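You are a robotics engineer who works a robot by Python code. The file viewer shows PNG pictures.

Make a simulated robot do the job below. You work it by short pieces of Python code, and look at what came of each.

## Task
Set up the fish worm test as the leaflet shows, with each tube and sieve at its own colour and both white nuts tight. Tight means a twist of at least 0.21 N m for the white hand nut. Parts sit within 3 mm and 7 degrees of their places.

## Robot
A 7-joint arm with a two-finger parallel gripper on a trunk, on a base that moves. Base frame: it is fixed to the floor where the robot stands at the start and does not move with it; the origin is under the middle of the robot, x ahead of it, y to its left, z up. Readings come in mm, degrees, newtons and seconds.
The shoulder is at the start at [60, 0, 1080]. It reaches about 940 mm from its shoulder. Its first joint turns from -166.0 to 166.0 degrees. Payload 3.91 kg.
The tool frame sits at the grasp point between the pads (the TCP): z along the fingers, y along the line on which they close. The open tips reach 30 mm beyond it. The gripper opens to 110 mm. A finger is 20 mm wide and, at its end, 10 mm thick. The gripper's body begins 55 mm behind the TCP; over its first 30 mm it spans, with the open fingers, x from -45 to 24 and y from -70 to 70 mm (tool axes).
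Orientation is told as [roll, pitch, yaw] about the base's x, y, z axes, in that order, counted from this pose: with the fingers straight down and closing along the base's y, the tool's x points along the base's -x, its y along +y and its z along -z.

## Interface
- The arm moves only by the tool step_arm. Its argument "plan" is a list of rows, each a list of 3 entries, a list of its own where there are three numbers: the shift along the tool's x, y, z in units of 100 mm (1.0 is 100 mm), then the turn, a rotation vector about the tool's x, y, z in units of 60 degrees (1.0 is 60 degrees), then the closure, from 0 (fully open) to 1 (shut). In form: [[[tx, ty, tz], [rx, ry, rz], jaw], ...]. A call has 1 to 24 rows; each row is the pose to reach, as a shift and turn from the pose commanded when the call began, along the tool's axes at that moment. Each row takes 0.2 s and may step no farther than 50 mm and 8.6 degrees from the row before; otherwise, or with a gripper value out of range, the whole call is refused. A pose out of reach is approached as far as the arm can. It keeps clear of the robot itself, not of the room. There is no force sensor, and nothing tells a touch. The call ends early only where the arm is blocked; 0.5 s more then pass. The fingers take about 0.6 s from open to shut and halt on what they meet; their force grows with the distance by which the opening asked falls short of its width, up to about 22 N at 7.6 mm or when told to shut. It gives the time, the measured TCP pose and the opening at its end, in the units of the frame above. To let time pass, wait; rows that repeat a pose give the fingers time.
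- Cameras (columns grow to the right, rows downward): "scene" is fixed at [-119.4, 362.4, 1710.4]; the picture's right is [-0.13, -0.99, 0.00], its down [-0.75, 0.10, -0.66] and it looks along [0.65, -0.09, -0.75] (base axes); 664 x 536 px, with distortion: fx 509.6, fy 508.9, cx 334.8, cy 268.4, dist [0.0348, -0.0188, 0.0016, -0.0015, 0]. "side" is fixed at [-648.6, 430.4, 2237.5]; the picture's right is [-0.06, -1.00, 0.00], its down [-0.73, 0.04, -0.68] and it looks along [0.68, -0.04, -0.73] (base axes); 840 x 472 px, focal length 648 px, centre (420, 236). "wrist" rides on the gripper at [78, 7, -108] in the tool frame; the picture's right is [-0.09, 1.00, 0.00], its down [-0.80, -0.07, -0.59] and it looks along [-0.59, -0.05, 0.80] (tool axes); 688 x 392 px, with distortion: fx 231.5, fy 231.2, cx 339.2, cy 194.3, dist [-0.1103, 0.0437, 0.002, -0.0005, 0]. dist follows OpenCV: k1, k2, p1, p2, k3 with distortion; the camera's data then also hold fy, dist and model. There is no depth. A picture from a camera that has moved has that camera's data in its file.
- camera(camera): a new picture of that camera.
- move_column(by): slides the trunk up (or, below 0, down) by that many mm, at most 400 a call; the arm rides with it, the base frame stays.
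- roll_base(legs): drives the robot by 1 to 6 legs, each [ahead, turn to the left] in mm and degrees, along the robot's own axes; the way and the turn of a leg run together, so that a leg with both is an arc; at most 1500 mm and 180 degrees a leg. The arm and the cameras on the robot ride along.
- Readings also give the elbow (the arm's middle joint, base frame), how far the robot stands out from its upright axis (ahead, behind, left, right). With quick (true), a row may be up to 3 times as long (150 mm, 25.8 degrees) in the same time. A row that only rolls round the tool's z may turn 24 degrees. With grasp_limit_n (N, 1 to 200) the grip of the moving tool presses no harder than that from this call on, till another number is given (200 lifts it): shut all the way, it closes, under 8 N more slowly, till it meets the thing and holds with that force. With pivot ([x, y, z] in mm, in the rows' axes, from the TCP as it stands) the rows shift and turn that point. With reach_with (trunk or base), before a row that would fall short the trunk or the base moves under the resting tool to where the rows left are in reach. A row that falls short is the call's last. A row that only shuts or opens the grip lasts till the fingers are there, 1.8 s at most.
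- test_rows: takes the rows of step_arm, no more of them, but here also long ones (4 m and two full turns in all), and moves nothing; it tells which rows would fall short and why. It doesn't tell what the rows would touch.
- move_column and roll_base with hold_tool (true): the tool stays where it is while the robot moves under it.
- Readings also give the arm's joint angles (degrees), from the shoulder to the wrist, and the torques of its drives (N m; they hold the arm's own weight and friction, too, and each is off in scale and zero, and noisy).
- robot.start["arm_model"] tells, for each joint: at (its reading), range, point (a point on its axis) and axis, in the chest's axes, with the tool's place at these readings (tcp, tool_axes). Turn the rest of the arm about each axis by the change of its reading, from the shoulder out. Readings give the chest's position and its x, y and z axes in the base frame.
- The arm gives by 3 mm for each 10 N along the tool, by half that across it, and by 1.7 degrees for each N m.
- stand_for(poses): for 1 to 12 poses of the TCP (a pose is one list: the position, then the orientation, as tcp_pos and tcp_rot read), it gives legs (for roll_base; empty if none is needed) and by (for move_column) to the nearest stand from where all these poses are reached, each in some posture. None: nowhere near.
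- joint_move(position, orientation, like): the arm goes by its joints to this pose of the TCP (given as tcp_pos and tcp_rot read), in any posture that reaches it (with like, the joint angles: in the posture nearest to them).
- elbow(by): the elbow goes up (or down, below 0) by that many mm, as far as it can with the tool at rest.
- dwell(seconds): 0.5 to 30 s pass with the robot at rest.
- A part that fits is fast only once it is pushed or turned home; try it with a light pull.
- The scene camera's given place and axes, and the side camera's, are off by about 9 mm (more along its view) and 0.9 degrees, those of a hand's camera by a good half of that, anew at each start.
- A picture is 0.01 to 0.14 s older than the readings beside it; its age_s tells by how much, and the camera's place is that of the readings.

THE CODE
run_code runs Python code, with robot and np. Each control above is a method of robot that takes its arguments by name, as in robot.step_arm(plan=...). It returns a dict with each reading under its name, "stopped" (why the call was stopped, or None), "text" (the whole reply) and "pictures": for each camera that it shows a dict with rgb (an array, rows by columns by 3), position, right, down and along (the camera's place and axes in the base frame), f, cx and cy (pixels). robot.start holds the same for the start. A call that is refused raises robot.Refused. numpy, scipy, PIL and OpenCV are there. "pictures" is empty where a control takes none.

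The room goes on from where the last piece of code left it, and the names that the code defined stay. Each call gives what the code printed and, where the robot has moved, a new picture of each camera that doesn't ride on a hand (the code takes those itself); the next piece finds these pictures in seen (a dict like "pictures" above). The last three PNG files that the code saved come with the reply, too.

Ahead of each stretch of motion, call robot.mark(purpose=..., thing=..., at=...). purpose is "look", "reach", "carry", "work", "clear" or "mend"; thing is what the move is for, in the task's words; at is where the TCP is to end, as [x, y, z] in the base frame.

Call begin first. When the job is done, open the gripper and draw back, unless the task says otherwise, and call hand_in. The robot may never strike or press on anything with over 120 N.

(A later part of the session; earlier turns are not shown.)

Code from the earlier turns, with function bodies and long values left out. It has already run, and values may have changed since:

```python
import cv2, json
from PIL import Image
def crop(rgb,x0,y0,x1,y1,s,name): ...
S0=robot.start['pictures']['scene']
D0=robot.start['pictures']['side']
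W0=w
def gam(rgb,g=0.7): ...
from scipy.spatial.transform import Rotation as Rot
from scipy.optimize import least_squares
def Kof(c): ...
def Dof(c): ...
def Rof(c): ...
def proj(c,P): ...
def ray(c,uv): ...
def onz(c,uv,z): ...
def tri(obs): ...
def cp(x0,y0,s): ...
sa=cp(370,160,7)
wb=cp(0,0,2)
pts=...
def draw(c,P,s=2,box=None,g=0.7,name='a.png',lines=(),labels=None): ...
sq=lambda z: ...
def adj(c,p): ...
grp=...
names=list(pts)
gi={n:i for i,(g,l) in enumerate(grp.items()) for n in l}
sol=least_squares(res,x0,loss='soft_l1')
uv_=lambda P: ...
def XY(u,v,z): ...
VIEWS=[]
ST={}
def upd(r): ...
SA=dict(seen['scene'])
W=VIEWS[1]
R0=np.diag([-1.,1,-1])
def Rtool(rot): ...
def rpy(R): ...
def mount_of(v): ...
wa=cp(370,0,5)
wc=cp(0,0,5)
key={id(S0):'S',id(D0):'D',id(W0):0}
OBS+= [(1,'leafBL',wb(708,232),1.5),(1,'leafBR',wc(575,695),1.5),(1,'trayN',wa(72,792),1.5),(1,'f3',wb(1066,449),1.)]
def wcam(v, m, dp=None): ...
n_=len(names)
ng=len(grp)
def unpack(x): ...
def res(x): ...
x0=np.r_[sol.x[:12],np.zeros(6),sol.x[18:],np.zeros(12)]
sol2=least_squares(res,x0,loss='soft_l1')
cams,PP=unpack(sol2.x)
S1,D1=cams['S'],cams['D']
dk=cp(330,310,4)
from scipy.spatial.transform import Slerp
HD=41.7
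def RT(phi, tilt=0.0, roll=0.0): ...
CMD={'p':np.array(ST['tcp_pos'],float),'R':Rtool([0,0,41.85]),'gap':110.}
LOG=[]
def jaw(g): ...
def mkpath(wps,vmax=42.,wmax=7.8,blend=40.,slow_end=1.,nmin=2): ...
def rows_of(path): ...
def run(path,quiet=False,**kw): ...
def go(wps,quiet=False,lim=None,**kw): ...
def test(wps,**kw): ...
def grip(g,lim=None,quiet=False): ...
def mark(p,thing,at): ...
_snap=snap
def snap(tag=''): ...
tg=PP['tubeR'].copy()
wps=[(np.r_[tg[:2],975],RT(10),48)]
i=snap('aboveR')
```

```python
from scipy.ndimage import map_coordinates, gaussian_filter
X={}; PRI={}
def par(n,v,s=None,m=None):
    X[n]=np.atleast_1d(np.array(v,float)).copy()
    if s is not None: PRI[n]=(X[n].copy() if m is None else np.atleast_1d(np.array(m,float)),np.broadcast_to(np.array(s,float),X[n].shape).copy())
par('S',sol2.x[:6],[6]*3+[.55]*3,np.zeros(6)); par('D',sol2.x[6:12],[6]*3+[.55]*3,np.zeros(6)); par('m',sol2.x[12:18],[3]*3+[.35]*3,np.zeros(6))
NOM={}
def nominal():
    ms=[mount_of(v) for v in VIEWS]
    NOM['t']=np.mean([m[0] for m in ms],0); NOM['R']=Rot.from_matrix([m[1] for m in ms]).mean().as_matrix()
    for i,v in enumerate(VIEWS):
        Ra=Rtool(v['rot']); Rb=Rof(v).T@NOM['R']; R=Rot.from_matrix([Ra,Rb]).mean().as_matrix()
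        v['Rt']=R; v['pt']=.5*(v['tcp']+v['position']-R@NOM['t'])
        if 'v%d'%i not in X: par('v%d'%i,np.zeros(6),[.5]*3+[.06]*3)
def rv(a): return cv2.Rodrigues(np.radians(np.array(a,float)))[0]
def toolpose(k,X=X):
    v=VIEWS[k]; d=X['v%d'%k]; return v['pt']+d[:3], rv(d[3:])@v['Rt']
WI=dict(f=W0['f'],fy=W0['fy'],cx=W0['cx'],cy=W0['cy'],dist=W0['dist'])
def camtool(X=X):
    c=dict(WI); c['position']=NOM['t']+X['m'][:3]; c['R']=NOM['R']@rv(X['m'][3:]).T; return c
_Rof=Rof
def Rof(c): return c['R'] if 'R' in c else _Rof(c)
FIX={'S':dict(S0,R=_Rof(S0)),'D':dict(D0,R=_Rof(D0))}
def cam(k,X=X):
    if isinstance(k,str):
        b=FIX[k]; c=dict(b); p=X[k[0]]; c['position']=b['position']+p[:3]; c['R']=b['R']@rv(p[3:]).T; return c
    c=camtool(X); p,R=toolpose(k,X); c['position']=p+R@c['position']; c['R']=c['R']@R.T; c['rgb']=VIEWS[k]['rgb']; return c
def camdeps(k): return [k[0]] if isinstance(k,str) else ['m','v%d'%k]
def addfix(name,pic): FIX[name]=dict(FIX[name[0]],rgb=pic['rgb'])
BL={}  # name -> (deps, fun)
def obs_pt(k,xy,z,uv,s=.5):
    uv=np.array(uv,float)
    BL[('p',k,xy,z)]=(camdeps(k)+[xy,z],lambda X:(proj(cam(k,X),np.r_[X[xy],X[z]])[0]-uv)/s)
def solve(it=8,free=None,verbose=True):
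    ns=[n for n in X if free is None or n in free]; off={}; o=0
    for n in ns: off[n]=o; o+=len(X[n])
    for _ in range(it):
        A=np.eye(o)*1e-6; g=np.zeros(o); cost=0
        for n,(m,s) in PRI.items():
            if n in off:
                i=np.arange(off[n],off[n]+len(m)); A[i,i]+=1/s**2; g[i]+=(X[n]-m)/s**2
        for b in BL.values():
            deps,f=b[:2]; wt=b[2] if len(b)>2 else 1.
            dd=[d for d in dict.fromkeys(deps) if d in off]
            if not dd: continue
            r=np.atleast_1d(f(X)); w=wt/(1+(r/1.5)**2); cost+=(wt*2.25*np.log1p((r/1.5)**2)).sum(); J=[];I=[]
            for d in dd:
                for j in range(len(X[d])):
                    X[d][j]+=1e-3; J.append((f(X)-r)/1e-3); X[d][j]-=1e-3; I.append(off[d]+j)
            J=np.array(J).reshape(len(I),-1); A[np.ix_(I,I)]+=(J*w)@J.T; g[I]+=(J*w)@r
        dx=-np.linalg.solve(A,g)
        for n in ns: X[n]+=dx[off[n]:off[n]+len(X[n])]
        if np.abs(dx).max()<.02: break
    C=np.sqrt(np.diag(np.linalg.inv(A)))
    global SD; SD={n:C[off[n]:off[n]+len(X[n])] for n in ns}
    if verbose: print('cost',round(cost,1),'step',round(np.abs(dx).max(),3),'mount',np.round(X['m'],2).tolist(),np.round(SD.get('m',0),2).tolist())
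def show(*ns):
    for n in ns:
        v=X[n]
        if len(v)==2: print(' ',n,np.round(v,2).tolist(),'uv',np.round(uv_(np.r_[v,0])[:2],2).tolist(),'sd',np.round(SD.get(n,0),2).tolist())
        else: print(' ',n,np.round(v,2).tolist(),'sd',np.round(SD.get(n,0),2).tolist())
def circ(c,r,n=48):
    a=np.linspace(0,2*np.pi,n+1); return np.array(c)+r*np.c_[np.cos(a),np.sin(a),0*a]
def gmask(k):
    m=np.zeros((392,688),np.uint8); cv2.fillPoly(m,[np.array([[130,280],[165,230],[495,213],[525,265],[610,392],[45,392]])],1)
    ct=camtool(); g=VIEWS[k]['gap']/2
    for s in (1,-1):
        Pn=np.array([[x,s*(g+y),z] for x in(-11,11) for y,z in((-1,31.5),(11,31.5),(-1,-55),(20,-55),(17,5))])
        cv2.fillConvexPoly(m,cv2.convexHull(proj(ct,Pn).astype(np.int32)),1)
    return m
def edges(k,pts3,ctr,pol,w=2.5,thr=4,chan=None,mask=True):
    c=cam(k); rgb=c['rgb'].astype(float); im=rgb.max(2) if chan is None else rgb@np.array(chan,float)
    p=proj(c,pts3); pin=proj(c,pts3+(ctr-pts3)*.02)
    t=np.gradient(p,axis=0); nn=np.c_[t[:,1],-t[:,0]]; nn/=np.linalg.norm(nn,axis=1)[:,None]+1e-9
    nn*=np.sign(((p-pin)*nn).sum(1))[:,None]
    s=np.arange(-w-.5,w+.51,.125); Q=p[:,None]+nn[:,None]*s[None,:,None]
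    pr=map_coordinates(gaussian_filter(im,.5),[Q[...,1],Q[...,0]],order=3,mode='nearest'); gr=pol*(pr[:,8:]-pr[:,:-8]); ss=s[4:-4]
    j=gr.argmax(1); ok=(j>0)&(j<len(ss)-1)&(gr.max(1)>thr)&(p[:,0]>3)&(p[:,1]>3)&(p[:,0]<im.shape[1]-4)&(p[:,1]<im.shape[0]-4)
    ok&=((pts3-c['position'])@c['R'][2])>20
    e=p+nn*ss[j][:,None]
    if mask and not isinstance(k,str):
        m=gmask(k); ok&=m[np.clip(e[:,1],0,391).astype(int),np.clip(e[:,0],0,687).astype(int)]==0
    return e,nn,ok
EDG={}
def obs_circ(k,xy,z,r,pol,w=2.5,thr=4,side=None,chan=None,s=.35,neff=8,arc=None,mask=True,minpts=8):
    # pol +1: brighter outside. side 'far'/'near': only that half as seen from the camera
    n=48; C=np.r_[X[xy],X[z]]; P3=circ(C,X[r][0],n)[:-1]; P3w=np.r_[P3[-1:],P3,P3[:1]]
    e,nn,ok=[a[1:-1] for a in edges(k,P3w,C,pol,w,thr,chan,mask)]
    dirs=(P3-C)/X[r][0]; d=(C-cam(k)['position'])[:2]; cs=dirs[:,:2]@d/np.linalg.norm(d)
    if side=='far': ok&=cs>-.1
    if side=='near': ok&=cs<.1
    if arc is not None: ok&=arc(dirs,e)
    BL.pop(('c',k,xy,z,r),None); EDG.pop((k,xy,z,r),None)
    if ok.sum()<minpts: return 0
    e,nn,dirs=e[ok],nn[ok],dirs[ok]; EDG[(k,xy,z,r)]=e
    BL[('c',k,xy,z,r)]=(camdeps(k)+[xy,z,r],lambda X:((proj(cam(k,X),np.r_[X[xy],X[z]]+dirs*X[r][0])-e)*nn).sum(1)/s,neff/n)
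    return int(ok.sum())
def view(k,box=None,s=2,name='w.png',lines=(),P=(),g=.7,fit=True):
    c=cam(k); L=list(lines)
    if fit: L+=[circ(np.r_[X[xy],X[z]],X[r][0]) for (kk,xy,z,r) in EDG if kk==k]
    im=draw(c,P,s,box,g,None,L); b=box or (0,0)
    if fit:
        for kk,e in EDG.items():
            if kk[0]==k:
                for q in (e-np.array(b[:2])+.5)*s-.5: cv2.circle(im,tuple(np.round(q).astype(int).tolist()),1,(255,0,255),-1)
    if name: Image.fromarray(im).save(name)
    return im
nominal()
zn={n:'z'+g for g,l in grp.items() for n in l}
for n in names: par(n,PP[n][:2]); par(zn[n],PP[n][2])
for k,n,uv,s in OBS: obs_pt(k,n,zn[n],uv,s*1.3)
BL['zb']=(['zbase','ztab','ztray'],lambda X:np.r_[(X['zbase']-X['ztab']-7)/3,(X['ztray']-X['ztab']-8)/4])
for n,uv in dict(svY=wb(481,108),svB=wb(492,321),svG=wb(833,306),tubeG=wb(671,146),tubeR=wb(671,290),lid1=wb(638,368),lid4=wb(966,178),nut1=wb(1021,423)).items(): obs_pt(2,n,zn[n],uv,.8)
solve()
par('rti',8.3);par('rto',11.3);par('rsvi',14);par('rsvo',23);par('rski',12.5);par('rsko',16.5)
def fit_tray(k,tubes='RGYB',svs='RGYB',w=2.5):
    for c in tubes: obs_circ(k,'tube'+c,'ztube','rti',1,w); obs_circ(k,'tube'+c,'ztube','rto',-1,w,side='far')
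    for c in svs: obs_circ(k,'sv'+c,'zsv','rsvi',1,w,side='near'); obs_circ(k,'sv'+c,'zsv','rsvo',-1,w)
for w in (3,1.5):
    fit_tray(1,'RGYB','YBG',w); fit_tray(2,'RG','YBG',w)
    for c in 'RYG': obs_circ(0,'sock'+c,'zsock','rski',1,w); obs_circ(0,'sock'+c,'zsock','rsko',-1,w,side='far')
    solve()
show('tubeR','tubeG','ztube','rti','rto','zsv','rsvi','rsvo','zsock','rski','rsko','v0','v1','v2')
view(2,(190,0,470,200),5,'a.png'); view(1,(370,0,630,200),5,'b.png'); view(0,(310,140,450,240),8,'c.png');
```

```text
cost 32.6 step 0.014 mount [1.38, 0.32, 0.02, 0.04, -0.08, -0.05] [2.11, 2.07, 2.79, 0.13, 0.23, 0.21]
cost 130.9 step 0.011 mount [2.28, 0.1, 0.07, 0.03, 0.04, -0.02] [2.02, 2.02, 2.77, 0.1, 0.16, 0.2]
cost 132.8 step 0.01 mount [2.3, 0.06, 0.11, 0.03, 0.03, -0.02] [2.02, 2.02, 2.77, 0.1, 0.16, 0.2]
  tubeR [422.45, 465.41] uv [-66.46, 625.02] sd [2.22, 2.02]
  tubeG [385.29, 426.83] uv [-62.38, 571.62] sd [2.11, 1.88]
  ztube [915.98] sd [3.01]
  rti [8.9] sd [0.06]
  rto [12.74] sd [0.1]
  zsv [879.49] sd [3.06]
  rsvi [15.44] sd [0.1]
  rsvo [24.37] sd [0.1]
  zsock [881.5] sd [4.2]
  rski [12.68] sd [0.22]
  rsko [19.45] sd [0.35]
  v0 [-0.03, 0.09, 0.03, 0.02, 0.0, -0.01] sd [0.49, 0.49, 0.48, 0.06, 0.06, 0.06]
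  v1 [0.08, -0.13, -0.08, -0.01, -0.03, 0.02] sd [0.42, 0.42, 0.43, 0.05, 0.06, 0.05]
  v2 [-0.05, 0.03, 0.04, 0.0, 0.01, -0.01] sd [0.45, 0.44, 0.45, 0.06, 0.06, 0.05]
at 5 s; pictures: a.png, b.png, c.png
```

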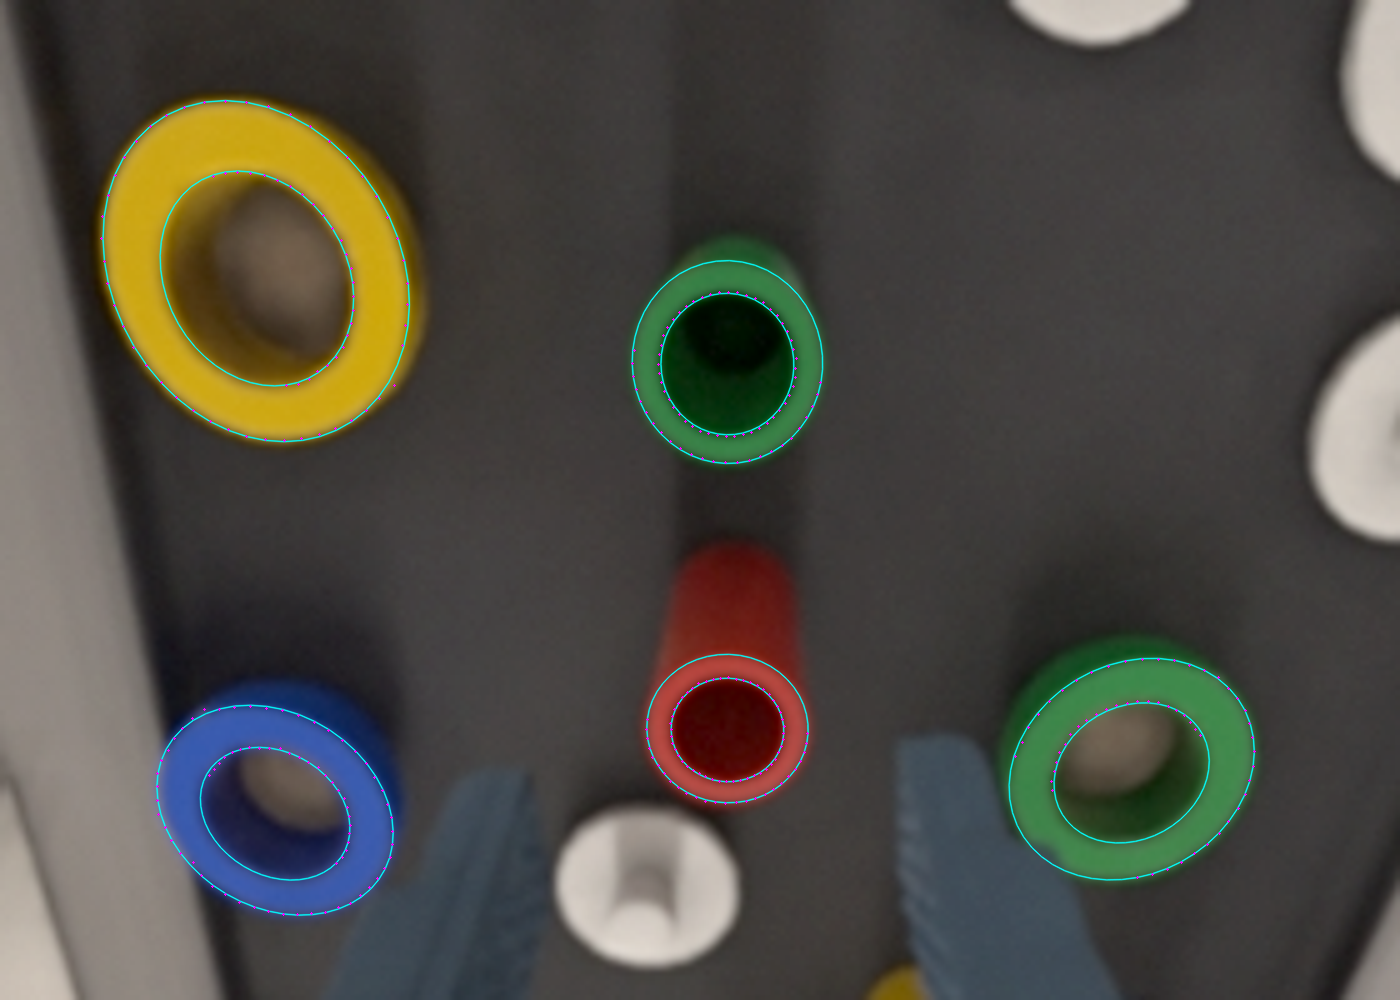

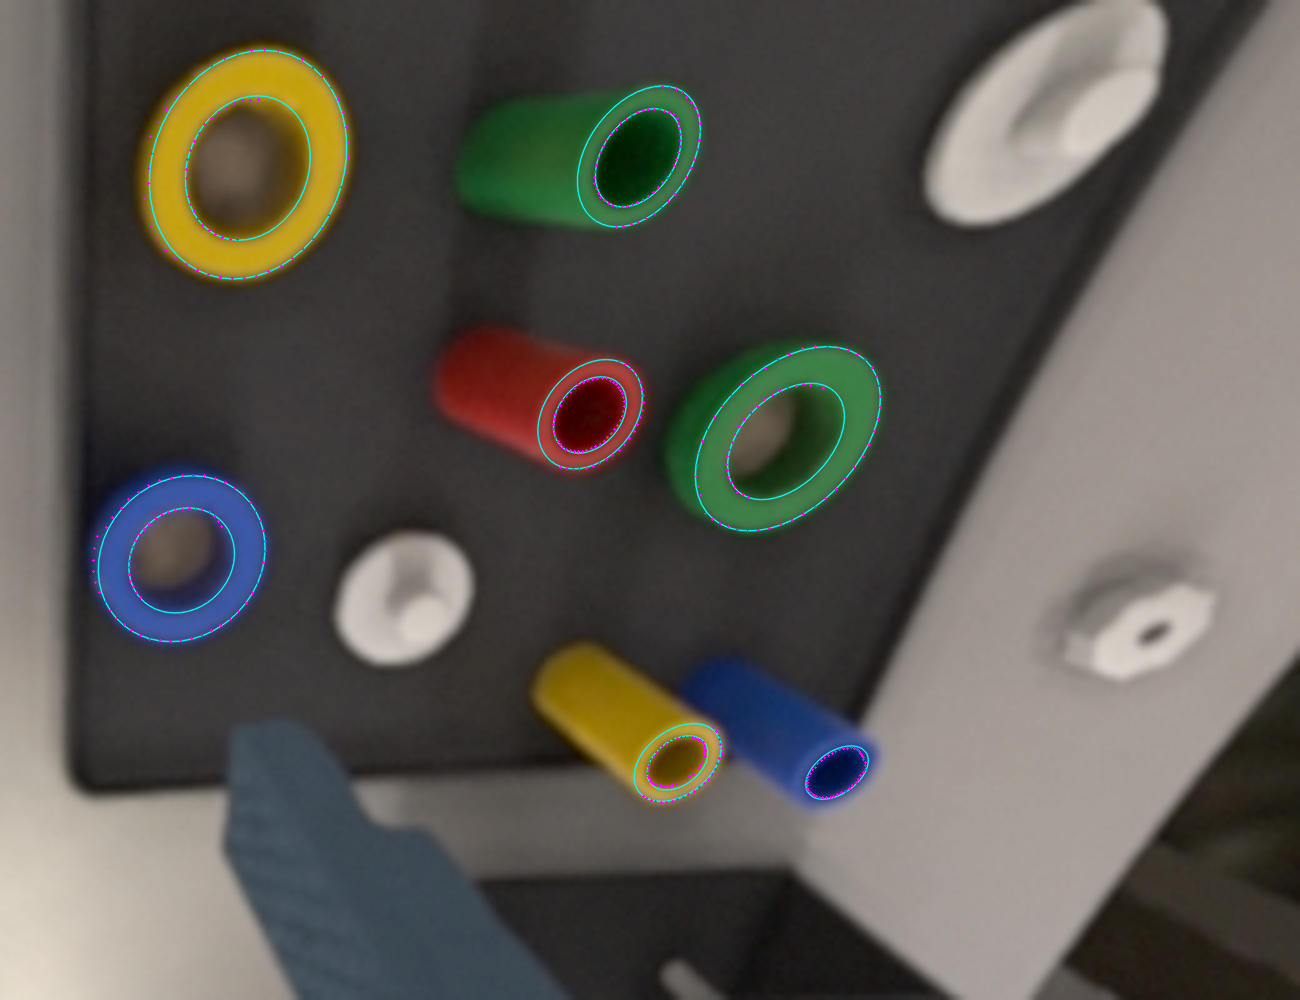

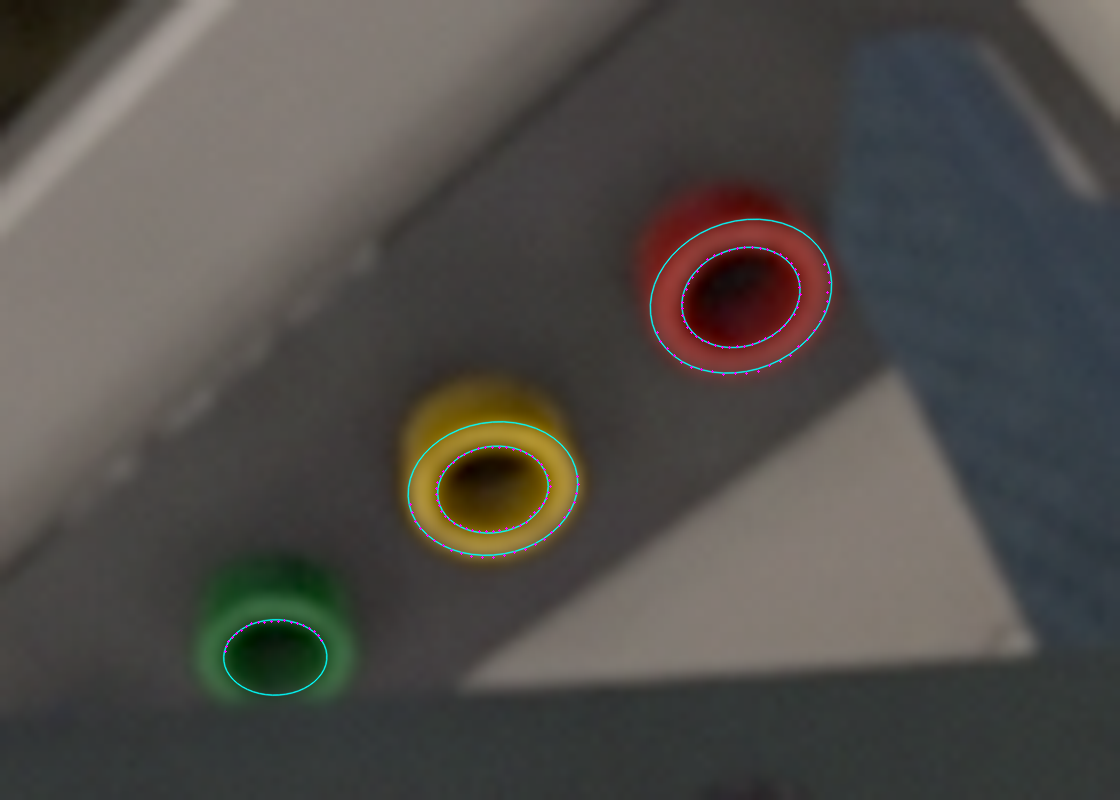

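```python
def finger_lines(gap):
    L=[]
    for s in (1,-1):
        g=s*gap/2
        L.append([[10,g,-55],[10,g,30],[-10,g,30],[-10,g,-55]])
        L.append([[10,g,30],[10,g+s*10,30],[10,g+s*10,0]])
    return L
def vtool(k,box,s,lines=(),name='a.png',g=.55,P=()):
    c=dict(camtool(),rgb=VIEWS[k]['rgb']); return draw(c,P,s,box,g,name,lines)
vtool(2,(230,130,440,250),6,finger_lines(48),'a.png')
vtool(2,(230,130,440,250),6,[],'b.png')
vtool(1,(130,130,540,300),3.5,finger_lines(110.2),'c.png');
```

```text
at 5 s; pictures: a.png, b.png, c.png
```

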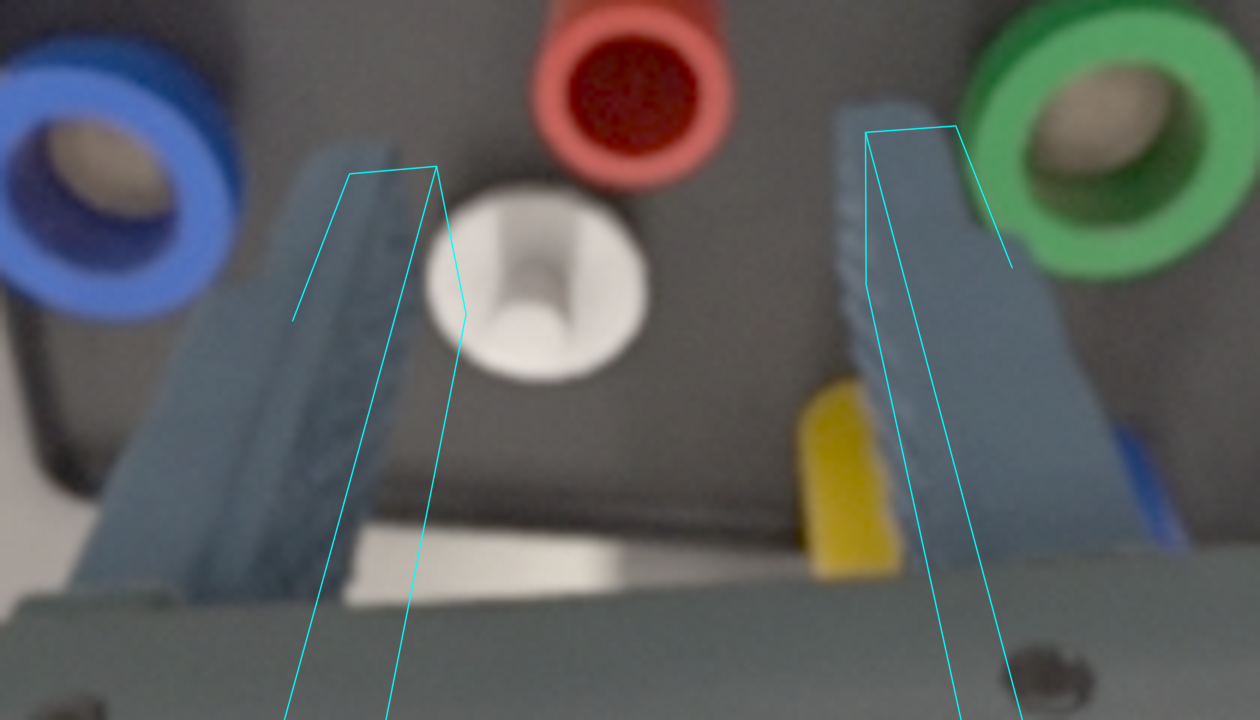

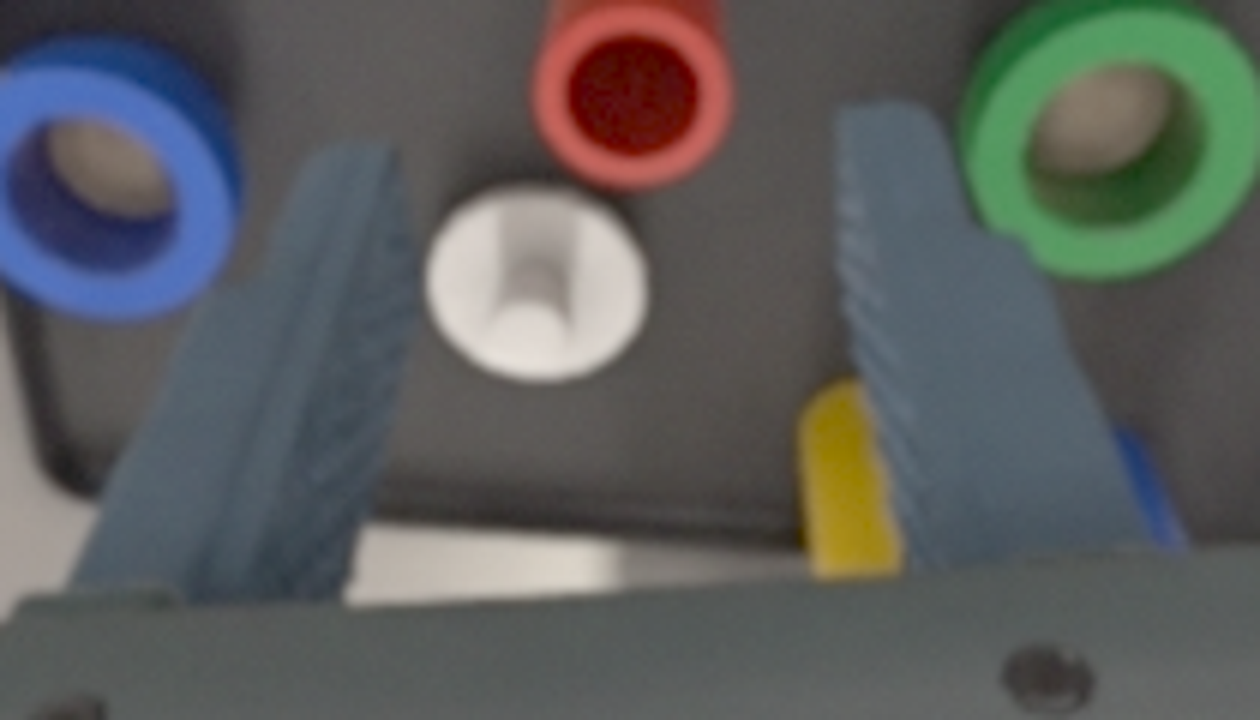

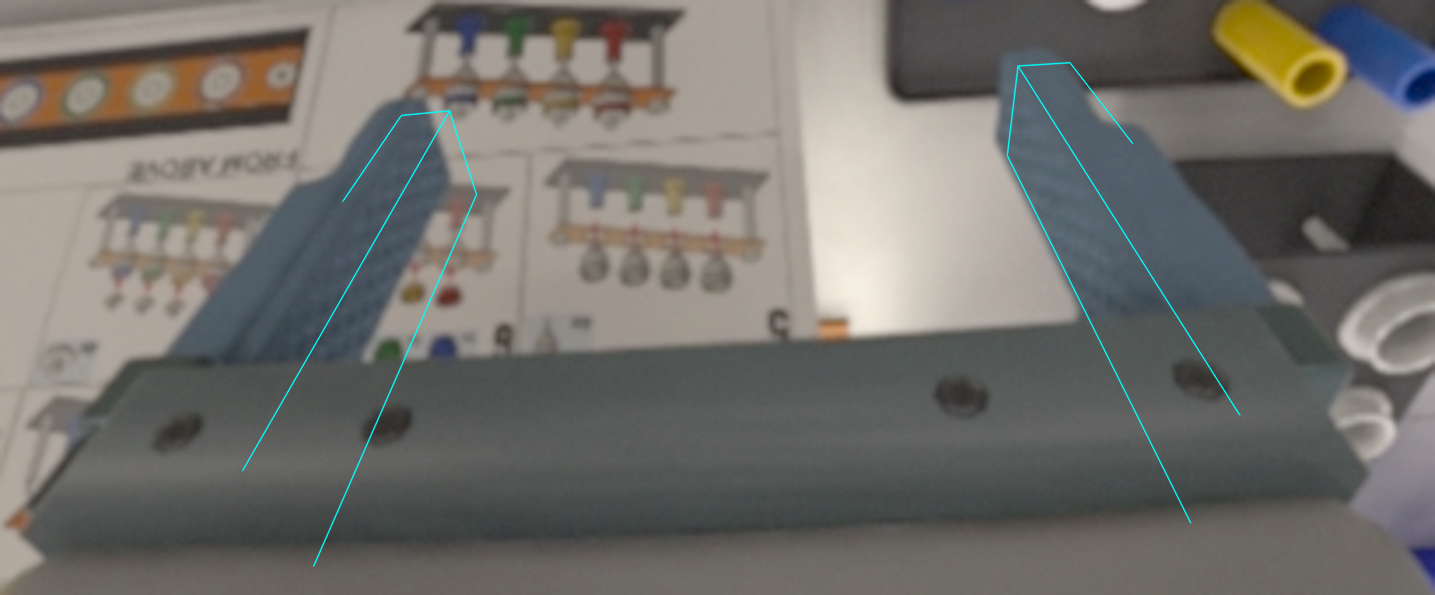

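```python
par('fing',[10,30,0],[.6,.4,.3])
def obs_fing(tag,gap,sx,sy,uv,s=.6):
    uv=np.array(uv,float)
    BL[('f',tag,sx,sy)]=(['m','fing'],lambda X:(proj(camtool(X),[sx*X['fing'][0],sy*(gap/2+X['fing'][2]),X['fing'][1]])[0]-uv)/s)
fa=cp(230,130,6); fb=cp(130,130,3.5)
for t,g,f,L in [(2,47.9,fa,[(1,-1,398,145),(-1,-1,420,290),(1,1,836,105),(-1,1,838,255)]),(1,110.1,fb,[(1,-1,425,97),(-1,-1,447,183),(1,1,1000,53),(-1,1,997,140)])]:
    for sx,sy,u,v in L: obs_fing(t,g,sx,sy,f(u,v),.6 if sx>0 else .9)
# edges in linear light, with a common bias
par('eb',0.,.3)
def edges(k,pts3,ctr,pol,w=2.5,thr=4,chan=None,mask=True):
    c=cam(k); rgb=(c['rgb']/255.)**2.2; im=rgb.max(2) if chan is None else rgb@np.array(chan,float)
    p=proj(c,pts3); pin=proj(c,pts3+(ctr-pts3)*.02)
    t=np.gradient(p,axis=0); nn=np.c_[t[:,1],-t[:,0]]; nn/=np.linalg.norm(nn,axis=1)[:,None]+1e-9
    nn*=np.sign(((p-pin)*nn).sum(1))[:,None]
    s=np.arange(-w-.5,w+.51,.125); Q=p[:,None]+nn[:,None]*s[None,:,None]
    pr=map_coordinates(gaussian_filter(im,.5),[Q[...,1],Q[...,0]],order=3,mode='nearest'); gr=pol*(pr[:,8:]-pr[:,:-8]); ss=s[4:-4]
    j=gr.argmax(1); pg=255*np.abs(pr)**(1/2.2); gg=(pol*(pg[:,8:]-pg[:,:-8]))[np.arange(len(j)),j]
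    ok=(j>0)&(j<len(ss)-1)&(gg>thr)&(p[:,0]>3)&(p[:,1]>3)&(p[:,0]<im.shape[1]-4)&(p[:,1]<im.shape[0]-4)
    ok&=((pts3-c['position'])@c['R'][2])>20
    e=p+nn*ss[j][:,None]
    if mask and not isinstance(k,str):
        m=gmask(k); ok&=m[np.clip(e[:,1],0,391).astype(int),np.clip(e[:,0],0,687).astype(int)]==0
    return e,nn,ok
def obs_circ(k,xy,z,r,pol,w=2.5,thr=4,side=None,chan=None,s=.3,neff=8,arc=None,mask=True,minpts=8):
    n=48; C=np.r_[X[xy],X[z]]; P3=circ(C,X[r][0],n)[:-1]; P3w=np.r_[P3[-1:],P3,P3[:1]]
    e,nn,ok=[a[1:-1] for a in edges(k,P3w,C,pol,w,thr,chan,mask)]
    dirs=(P3-C)/X[r][0]; d=(C-cam(k)['position'])[:2]; cs=dirs[:,:2]@d/np.linalg.norm(d)
    if side=='far': ok&=cs>-.1
    if side=='near': ok&=cs<.1
    if arc is not None: ok&=arc(dirs,e)
    BL.pop(('c',k,xy,z,r),None); EDG.pop((k,xy,z,r),None)
    if ok.sum()<minpts: return 0
    e,nn,dirs=e[ok],nn[ok],dirs[ok]; EDG[(k,xy,z,r)]=e
    BL[('c',k,xy,z,r)]=(camdeps(k)+[xy,z,r,'eb'],lambda X:(((proj(cam(k,X),np.r_[X[xy],X[z]]+dirs*X[r][0])-e)*nn).sum(1)-pol*X['eb'])/s,neff/n)
    return int(ok.sum())
solve()
for w in (2,1.5):
    fit_tray(1,'RGYB','YBG',w); fit_tray(2,'RG','YBG',w)
    for c in 'RYG': obs_circ(0,'sock'+c,'zsock','rski',1,w); obs_circ(0,'sock'+c,'zsock','rsko',-1,w,side='far')
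    solve()
show('tubeR','tubeG','ztube','rti','rto','zsv','rsvi','rsvo','zsock','rski','rsko','fing','eb','ztab','zbase','zpost','post1top','sockR')
def intool(k,P):
    p,R=toolpose(k); return (np.array(P)-p)@R
def P3(xy,z): return np.r_[X[xy],X[z] if isinstance(z,str) else z]
print(intool(2,P3('tubeR','ztube')))
vtool(1,(130,130,540,300),3.5,finger_lines(110.2),'c.png');
```

```text
cost 143.6 step 0.011 mount [-1.5, 3.12, 0.56, -0.04, 0.07, -0.28] [0.67, 0.37, 1.04, 0.1, 0.15, 0.12]
cost 128.0 step 0.011 mount [-1.14, 3.09, 0.72, -0.03, -0.07, -0.32] [0.66, 0.37, 1.03, 0.1, 0.14, 0.12]
cost 128.2 step 0.012 mount [-1.11, 3.08, 0.74, -0.03, -0.08, -0.32] [0.66, 0.37, 1.03, 0.1, 0.14, 0.12]
  tubeR [422.27, 470.49] uv [-70.38, 628.27] sd [0.62, 0.67]
  tubeG [385.24, 431.68] uv [-66.03, 574.81] sd [0.61, 0.61]
  ztube [914.97] sd [1.36]
  rti [9.58] sd [0.1]
  rto [12.18] sd [0.12]
  zsv [878.36] sd [1.4]
  rsvi [16.22] sd [0.13]
  rsvo [23.61] sd [0.13]
  zsock [878.66] sd [2.87]
  rski [14.07] sd [0.27]
  rsko [18.5] sd [0.36]
  fing [9.65, 30.0, 0.22] sd [0.23, 0.4, 0.24]
  eb [0.27] sd [0.09]
  ztab [851.28] sd [2.71]
  zbase [858.49] sd [2.01]
  zpost [992.34] sd [28.98]
  post1top [589.11, 124.82] uv [298.7, 522.89] sd [28.62, 8.78]
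  sockR [628.12, 80.47] uv [357.76, 522.51] sd [2.03, 0.9]
[-0.9  0.6 60.4]
at 5 s; pictures: c.png
```

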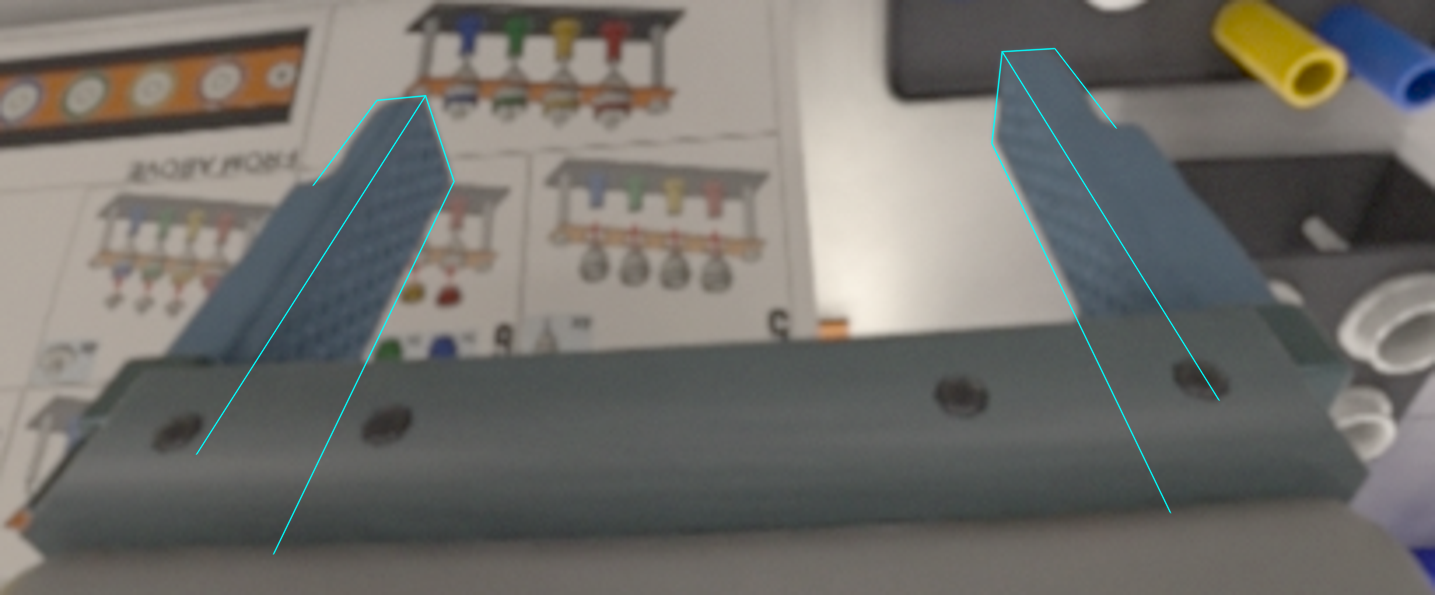

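```python
def off(k): return toolpose(k)[0]-VIEWS[k]['cmd']
tg=P3('tubeR','ztube')+[0,0,6]-off(2)
mark('reach','red tube',tg)
go([(tg,None,42)])
grip(15)
k=snap('gripR'); nominal()
fit_tray(k,'RG','YBG',2.5); solve(); fit_tray(k,'RG','YBG',1.5); solve()
print(k,intool(k,P3('tubeR','ztube')),off(k)); show('tubeR','ztube','v%d'%k)
view(k,(150,0,520,260),3.5,'a.png');
```

```text
rows 2 t 5.9 uvz [-69.8 627.9 920.5] err [-0.2 -0.7 -0.1] [0.08, -0.06, 0.0] gap 41.9 q [-17.4, 29.1, 5.7, 116.8, -4.9, 34.2, 16.5] tq [-0.06, -11.63, -0.21, -3.19, 0.02, 0.04, 0.02] chestz 1079.4
rows 1 t 6.4 uvz [-70.  627.8 920.6] err [-0.4 -0.8 -0. ] [0.08, -0.06, 0.0] gap 24.0 q [-17.4, 29.0, 5.7, 116.9, -4.9, 34.2, 16.6] tq [0.4, -11.91, -0.44, -3.44, 0.1, 0.17, -0.01] chestz 1079.3
cost 193.5 step 0.013 mount [-1.45, 2.9, 0.77, -0.04, -0.09, -0.35] [0.62, 0.33, 1.03, 0.08, 0.11, 0.11]
cost 176.3 step 0.01 mount [-1.4, 2.91, 0.78, -0.03, -0.1, -0.36] [0.62, 0.33, 1.03, 0.08, 0.11, 0.11]
3 [-0.9  0.9  7.2] [-0.7 -0.4  0.2]
  tubeR [422.29, 470.93] uv [-70.7, 628.57] sd [0.56, 0.58]
  ztube [913.69] sd [1.25]
  v3 [0.47, -0.06, 0.68, 0.01, 0.01, 0.01] sd [0.34, 0.33, 0.35, 0.05, 0.05, 0.05]
at 6 s; pictures: scene, side, a.png
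```

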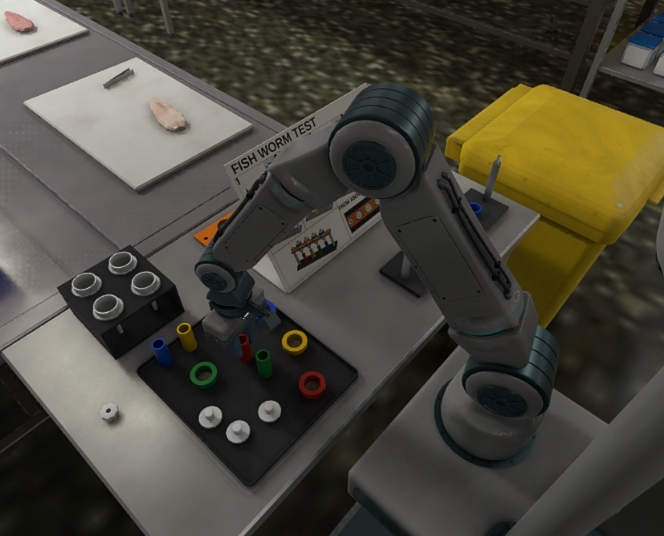

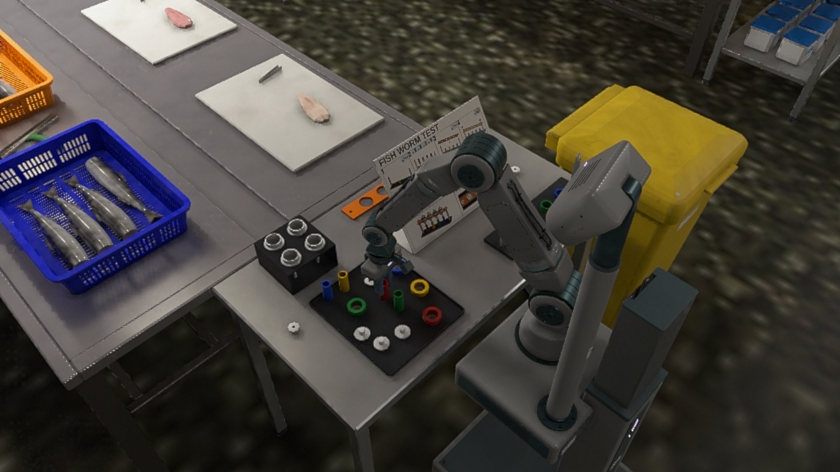

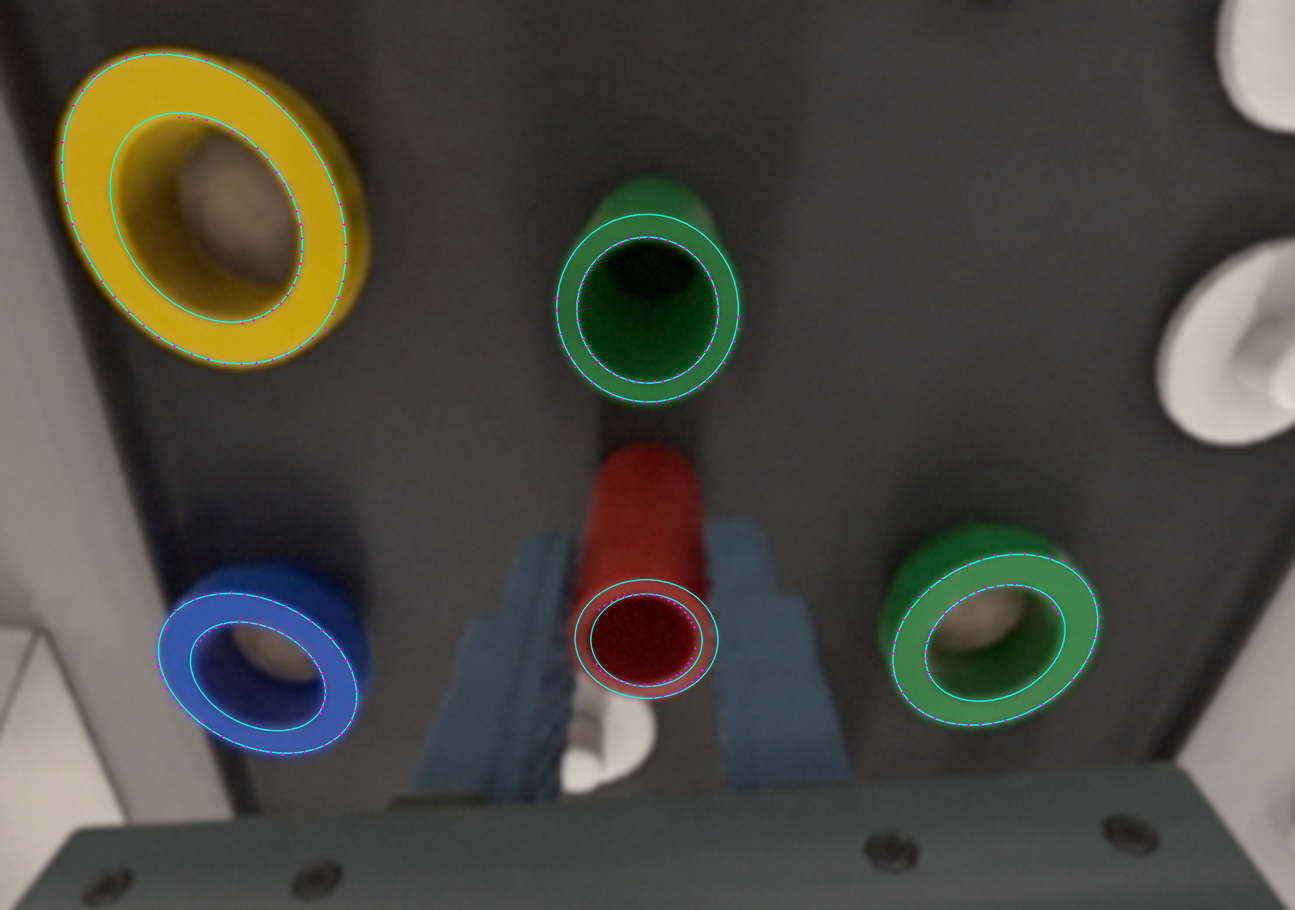

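```python
def drop(k,xy):
    for b in [b for b in BL if b[0] in 'cp' and b[1]==k and b[2]==xy]: BL.pop(b)
    for b in [b for b in EDG if b[0]==k and b[1]==xy]: EDG.pop(b)
HE={}
def obs_hand(k,h,r,pol,dz=None,w=2.5,thr=4,arc=None,s=.3,neff=8,chan=None):
    # circle square to the tool's z, centre X[h] (+dz) in the tool frame
    n=48; ctr=lambda X:X[h]+np.array([0,0,X[dz][0] if dz else 0]); C=ctr(X); Pt=circ(C,X[r][0],n)[:-1]; p,R=toolpose(k)
    e,nn,ok=[a[1:-1] for a in edges(k,np.r_[Pt[-1:],Pt,Pt[:1]]@R.T+p,R@C+p,pol,w,thr,chan,False)]
    dirs=(Pt-C)/X[r][0]
    if arc is not None: ok&=arc(dirs)
    e,nn,dirs=e[ok],nn[ok],dirs[ok]; HE[(k,h,r,dz)]=e
    BL[('h',k,h,r,dz)]=(['m',h,r,'eb']+([dz] if dz else []),lambda X:(((proj(camtool(X),ctr(X)+dirs*X[r][0])-e)*nn).sum(1)-pol*X['eb'])/s,neff/n)
    return len(e)
drop(3,'tubeR'); par('hR',[-.9,0,7.2],[50,.15,50]); par('Lt',60.,5)
PRI['rto']=(np.array([12.05]),np.array([.1]))
solve()
obs_hand(3,'hR','rti',1); obs_hand(3,'hR','rto',-1,'Lt',w=3,arc=lambda d:d[:,0]>.3,chan=[1,-1,0])
BL['hRz']=(['hR','ztube','v3'],lambda X:(toolpose(3,X)[0][2]-X['hR'][2]-X['ztube'])/.2)
solve(); show('hR','Lt','ztube','rti','rto','fing')
sR=P3('sockR',0)
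wps=[(CMD['p']+[0,0,110],None),(XY(230,535,1090),RT(-45)),(sR+[0,0,1090],RT(-60)),(sR+[0,0,1035],RT(-60))]
test(wps)
mark('carry','red tube',sR+[0,0,925])
go(wps,blend=50)
k=snap('overR'); nominal()
view(k,None,2,'w.png',lines=[circ(P3('sock'+c,'zsock'),14) for c in 'RYG'],P=[P3('post1top','zpost')]);
```

```text
cost 155.4 step 0.015 mount [-1.27, 2.9, 0.69, -0.04, -0.13, -0.37] [0.62, 0.33, 1.03, 0.08, 0.11, 0.11]
cost 158.1 step 0.017 mount [-1.3, 2.86, 0.74, -0.04, -0.13, -0.37] [0.59, 0.27, 0.98, 0.07, 0.11, 0.11]
  hR [-0.49, 0.01, 6.82] sd [0.63, 0.13, 1.09]
  Lt [59.87] sd [0.75]
  ztube [914.05] sd [1.18]
  rti [9.59] sd [0.06]
  rto [12.17] sd [0.06]
  fing [9.63, 30.0, 0.19] sd [0.23, 0.4, 0.24]
every row is in reach
rows 15 t 9.9 uvz [ 357.2  523.1 1035.6] err [-0.8  0.1  0.6] [-0.13, -0.06, -0.0] gap 24.0 q [18.9, 12.7, -23.8, 119.8, 6.7, 48.7, 13.5] tq [-0.04, -8.62, -1.57, -4.3, -0.01, -0.04, 0.04] chestz 1079.4
at 10 s; pictures: scene, side, w.png
```

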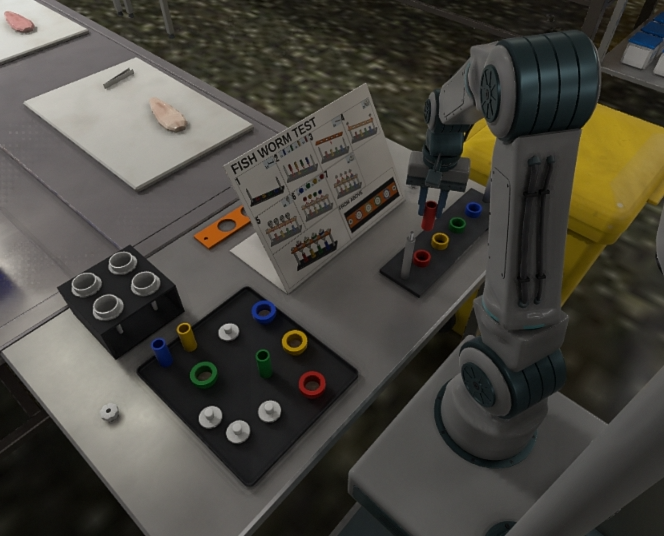

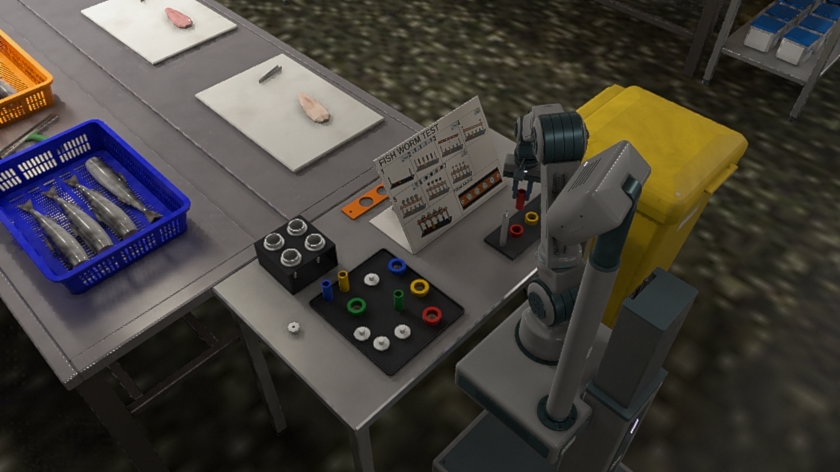

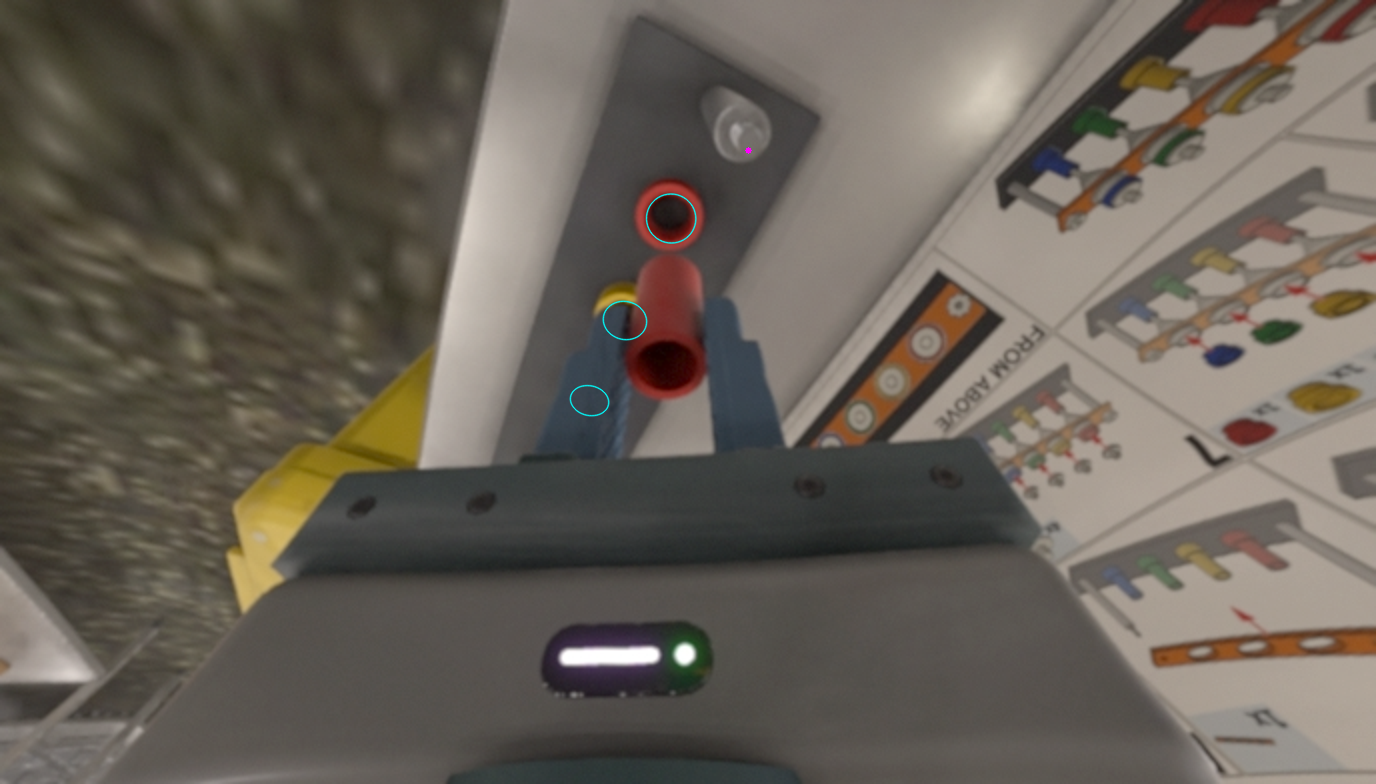

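```python
addfix('S4',seen['scene'])
par('sockB',2*X['sockG']-X['sockY'])
def fit_sock(k,cs,w=2.,**kw):
    for c in cs: obs_circ(k,'sock'+c,'zsock','rski',1,w,**kw); obs_circ(k,'sock'+c,'zsock','rsko',-1,w,side='far',**kw)
for w in (3,2,1.5):
    fit_sock(4,'R',w); fit_sock('S4','RYGB',min(w,1.5),s=.45); solve()
obs_pt(4,'baseC1','zbase',wb(820,117),.7); obs_pt(4,'baseC2','zbase',wb(639,16),.7); solve()
show('sockR','sockY','sockG','sockB','zsock','rski','rsko','zbase','baseC1','baseC2','v4')
a=view(4,(290,0,420,140),7,None); b=view('S4',(395,195,495,285),10,None)
def side_by(ims,name):
    h=max(i.shape[0] for i in ims); Image.fromarray(np.hstack([np.pad(i,((0,h-i.shape[0]),(0,4),(0,0))) for i in ims])).save(name)
side_by([a,b],'a.png')
def leaf(k,name,s=3.5):
    TL,TR,BLf,BR=P3('leafTL','zlt'),P3('leafTR','zlt'),P3('leafBL','ztab'),P3('leafBR','ztab')
    a,b=np.meshgrid(np.linspace(0,1,int(420*s)),np.linspace(0,1,int(297*s)));a=a[...,None];b=b[...,None]
    G=(TL*(1-a)+TR*a)*(1-b)+(BLf*(1-a)+BR*a)*b; c=cam(k); q=proj(c,G.reshape(-1,3)).reshape(*G.shape[:2],2).astype(np.float32)
    im=gam(cv2.remap(c['rgb'],q[...,0],q[...,1],cv2.INTER_CUBIC),.7); Image.fromarray(im).save(name)
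leaf(4,'b.png')
```

```text
cost 171.0 step 0.019 mount [-0.95, 2.79, 0.37, -0.03, -0.12, -0.38] [0.57, 0.26, 0.93, 0.07, 0.11, 0.1]
cost 171.0 step 0.015 mount [-0.94, 2.79, 0.37, -0.03, -0.13, -0.38] [0.57, 0.26, 0.93, 0.07, 0.11, 0.1]
cost 171.1 step 0.015 mount [-0.95, 2.79, 0.37, -0.03, -0.13, -0.38] [0.57, 0.26, 0.93, 0.07, 0.11, 0.1]
cost 172.0 step 0.006 mount [-0.94, 2.76, 0.46, -0.03, -0.14, -0.41] [0.57, 0.26, 0.93, 0.07, 0.1, 0.1]
  sockR [627.15, 80.16] uv [357.34, 521.58] sd [0.79, 0.45]
  sockY [675.51, 26.83] uv [429.33, 522.21] sd [0.97, 0.56]
  sockG [724.02, -26.73] uv [501.6, 522.79] sd [1.13, 0.72]
  sockB [772.41, -80.24] uv [573.74, 523.34] sd [1.34, 0.99]
  zsock [880.08] sd [1.52]
  rski [14.3] sd [0.14]
  rsko [18.0] sd [0.18]
  zbase [858.54] sd [1.62]
  baseC1 [612.62, 176.5] uv [275.76, 574.82] sd [0.91, 0.63]
  baseC2 [533.34, 104.17] uv [277.02, 467.51] sd [0.82, 0.68]
  v4 [0.09, 0.05, -0.03, -0.0, -0.0, 0.01] sd [0.42, 0.42, 0.48, 0.06, 0.06, 0.06]
at 10 s; pictures: a.png, b.png
```

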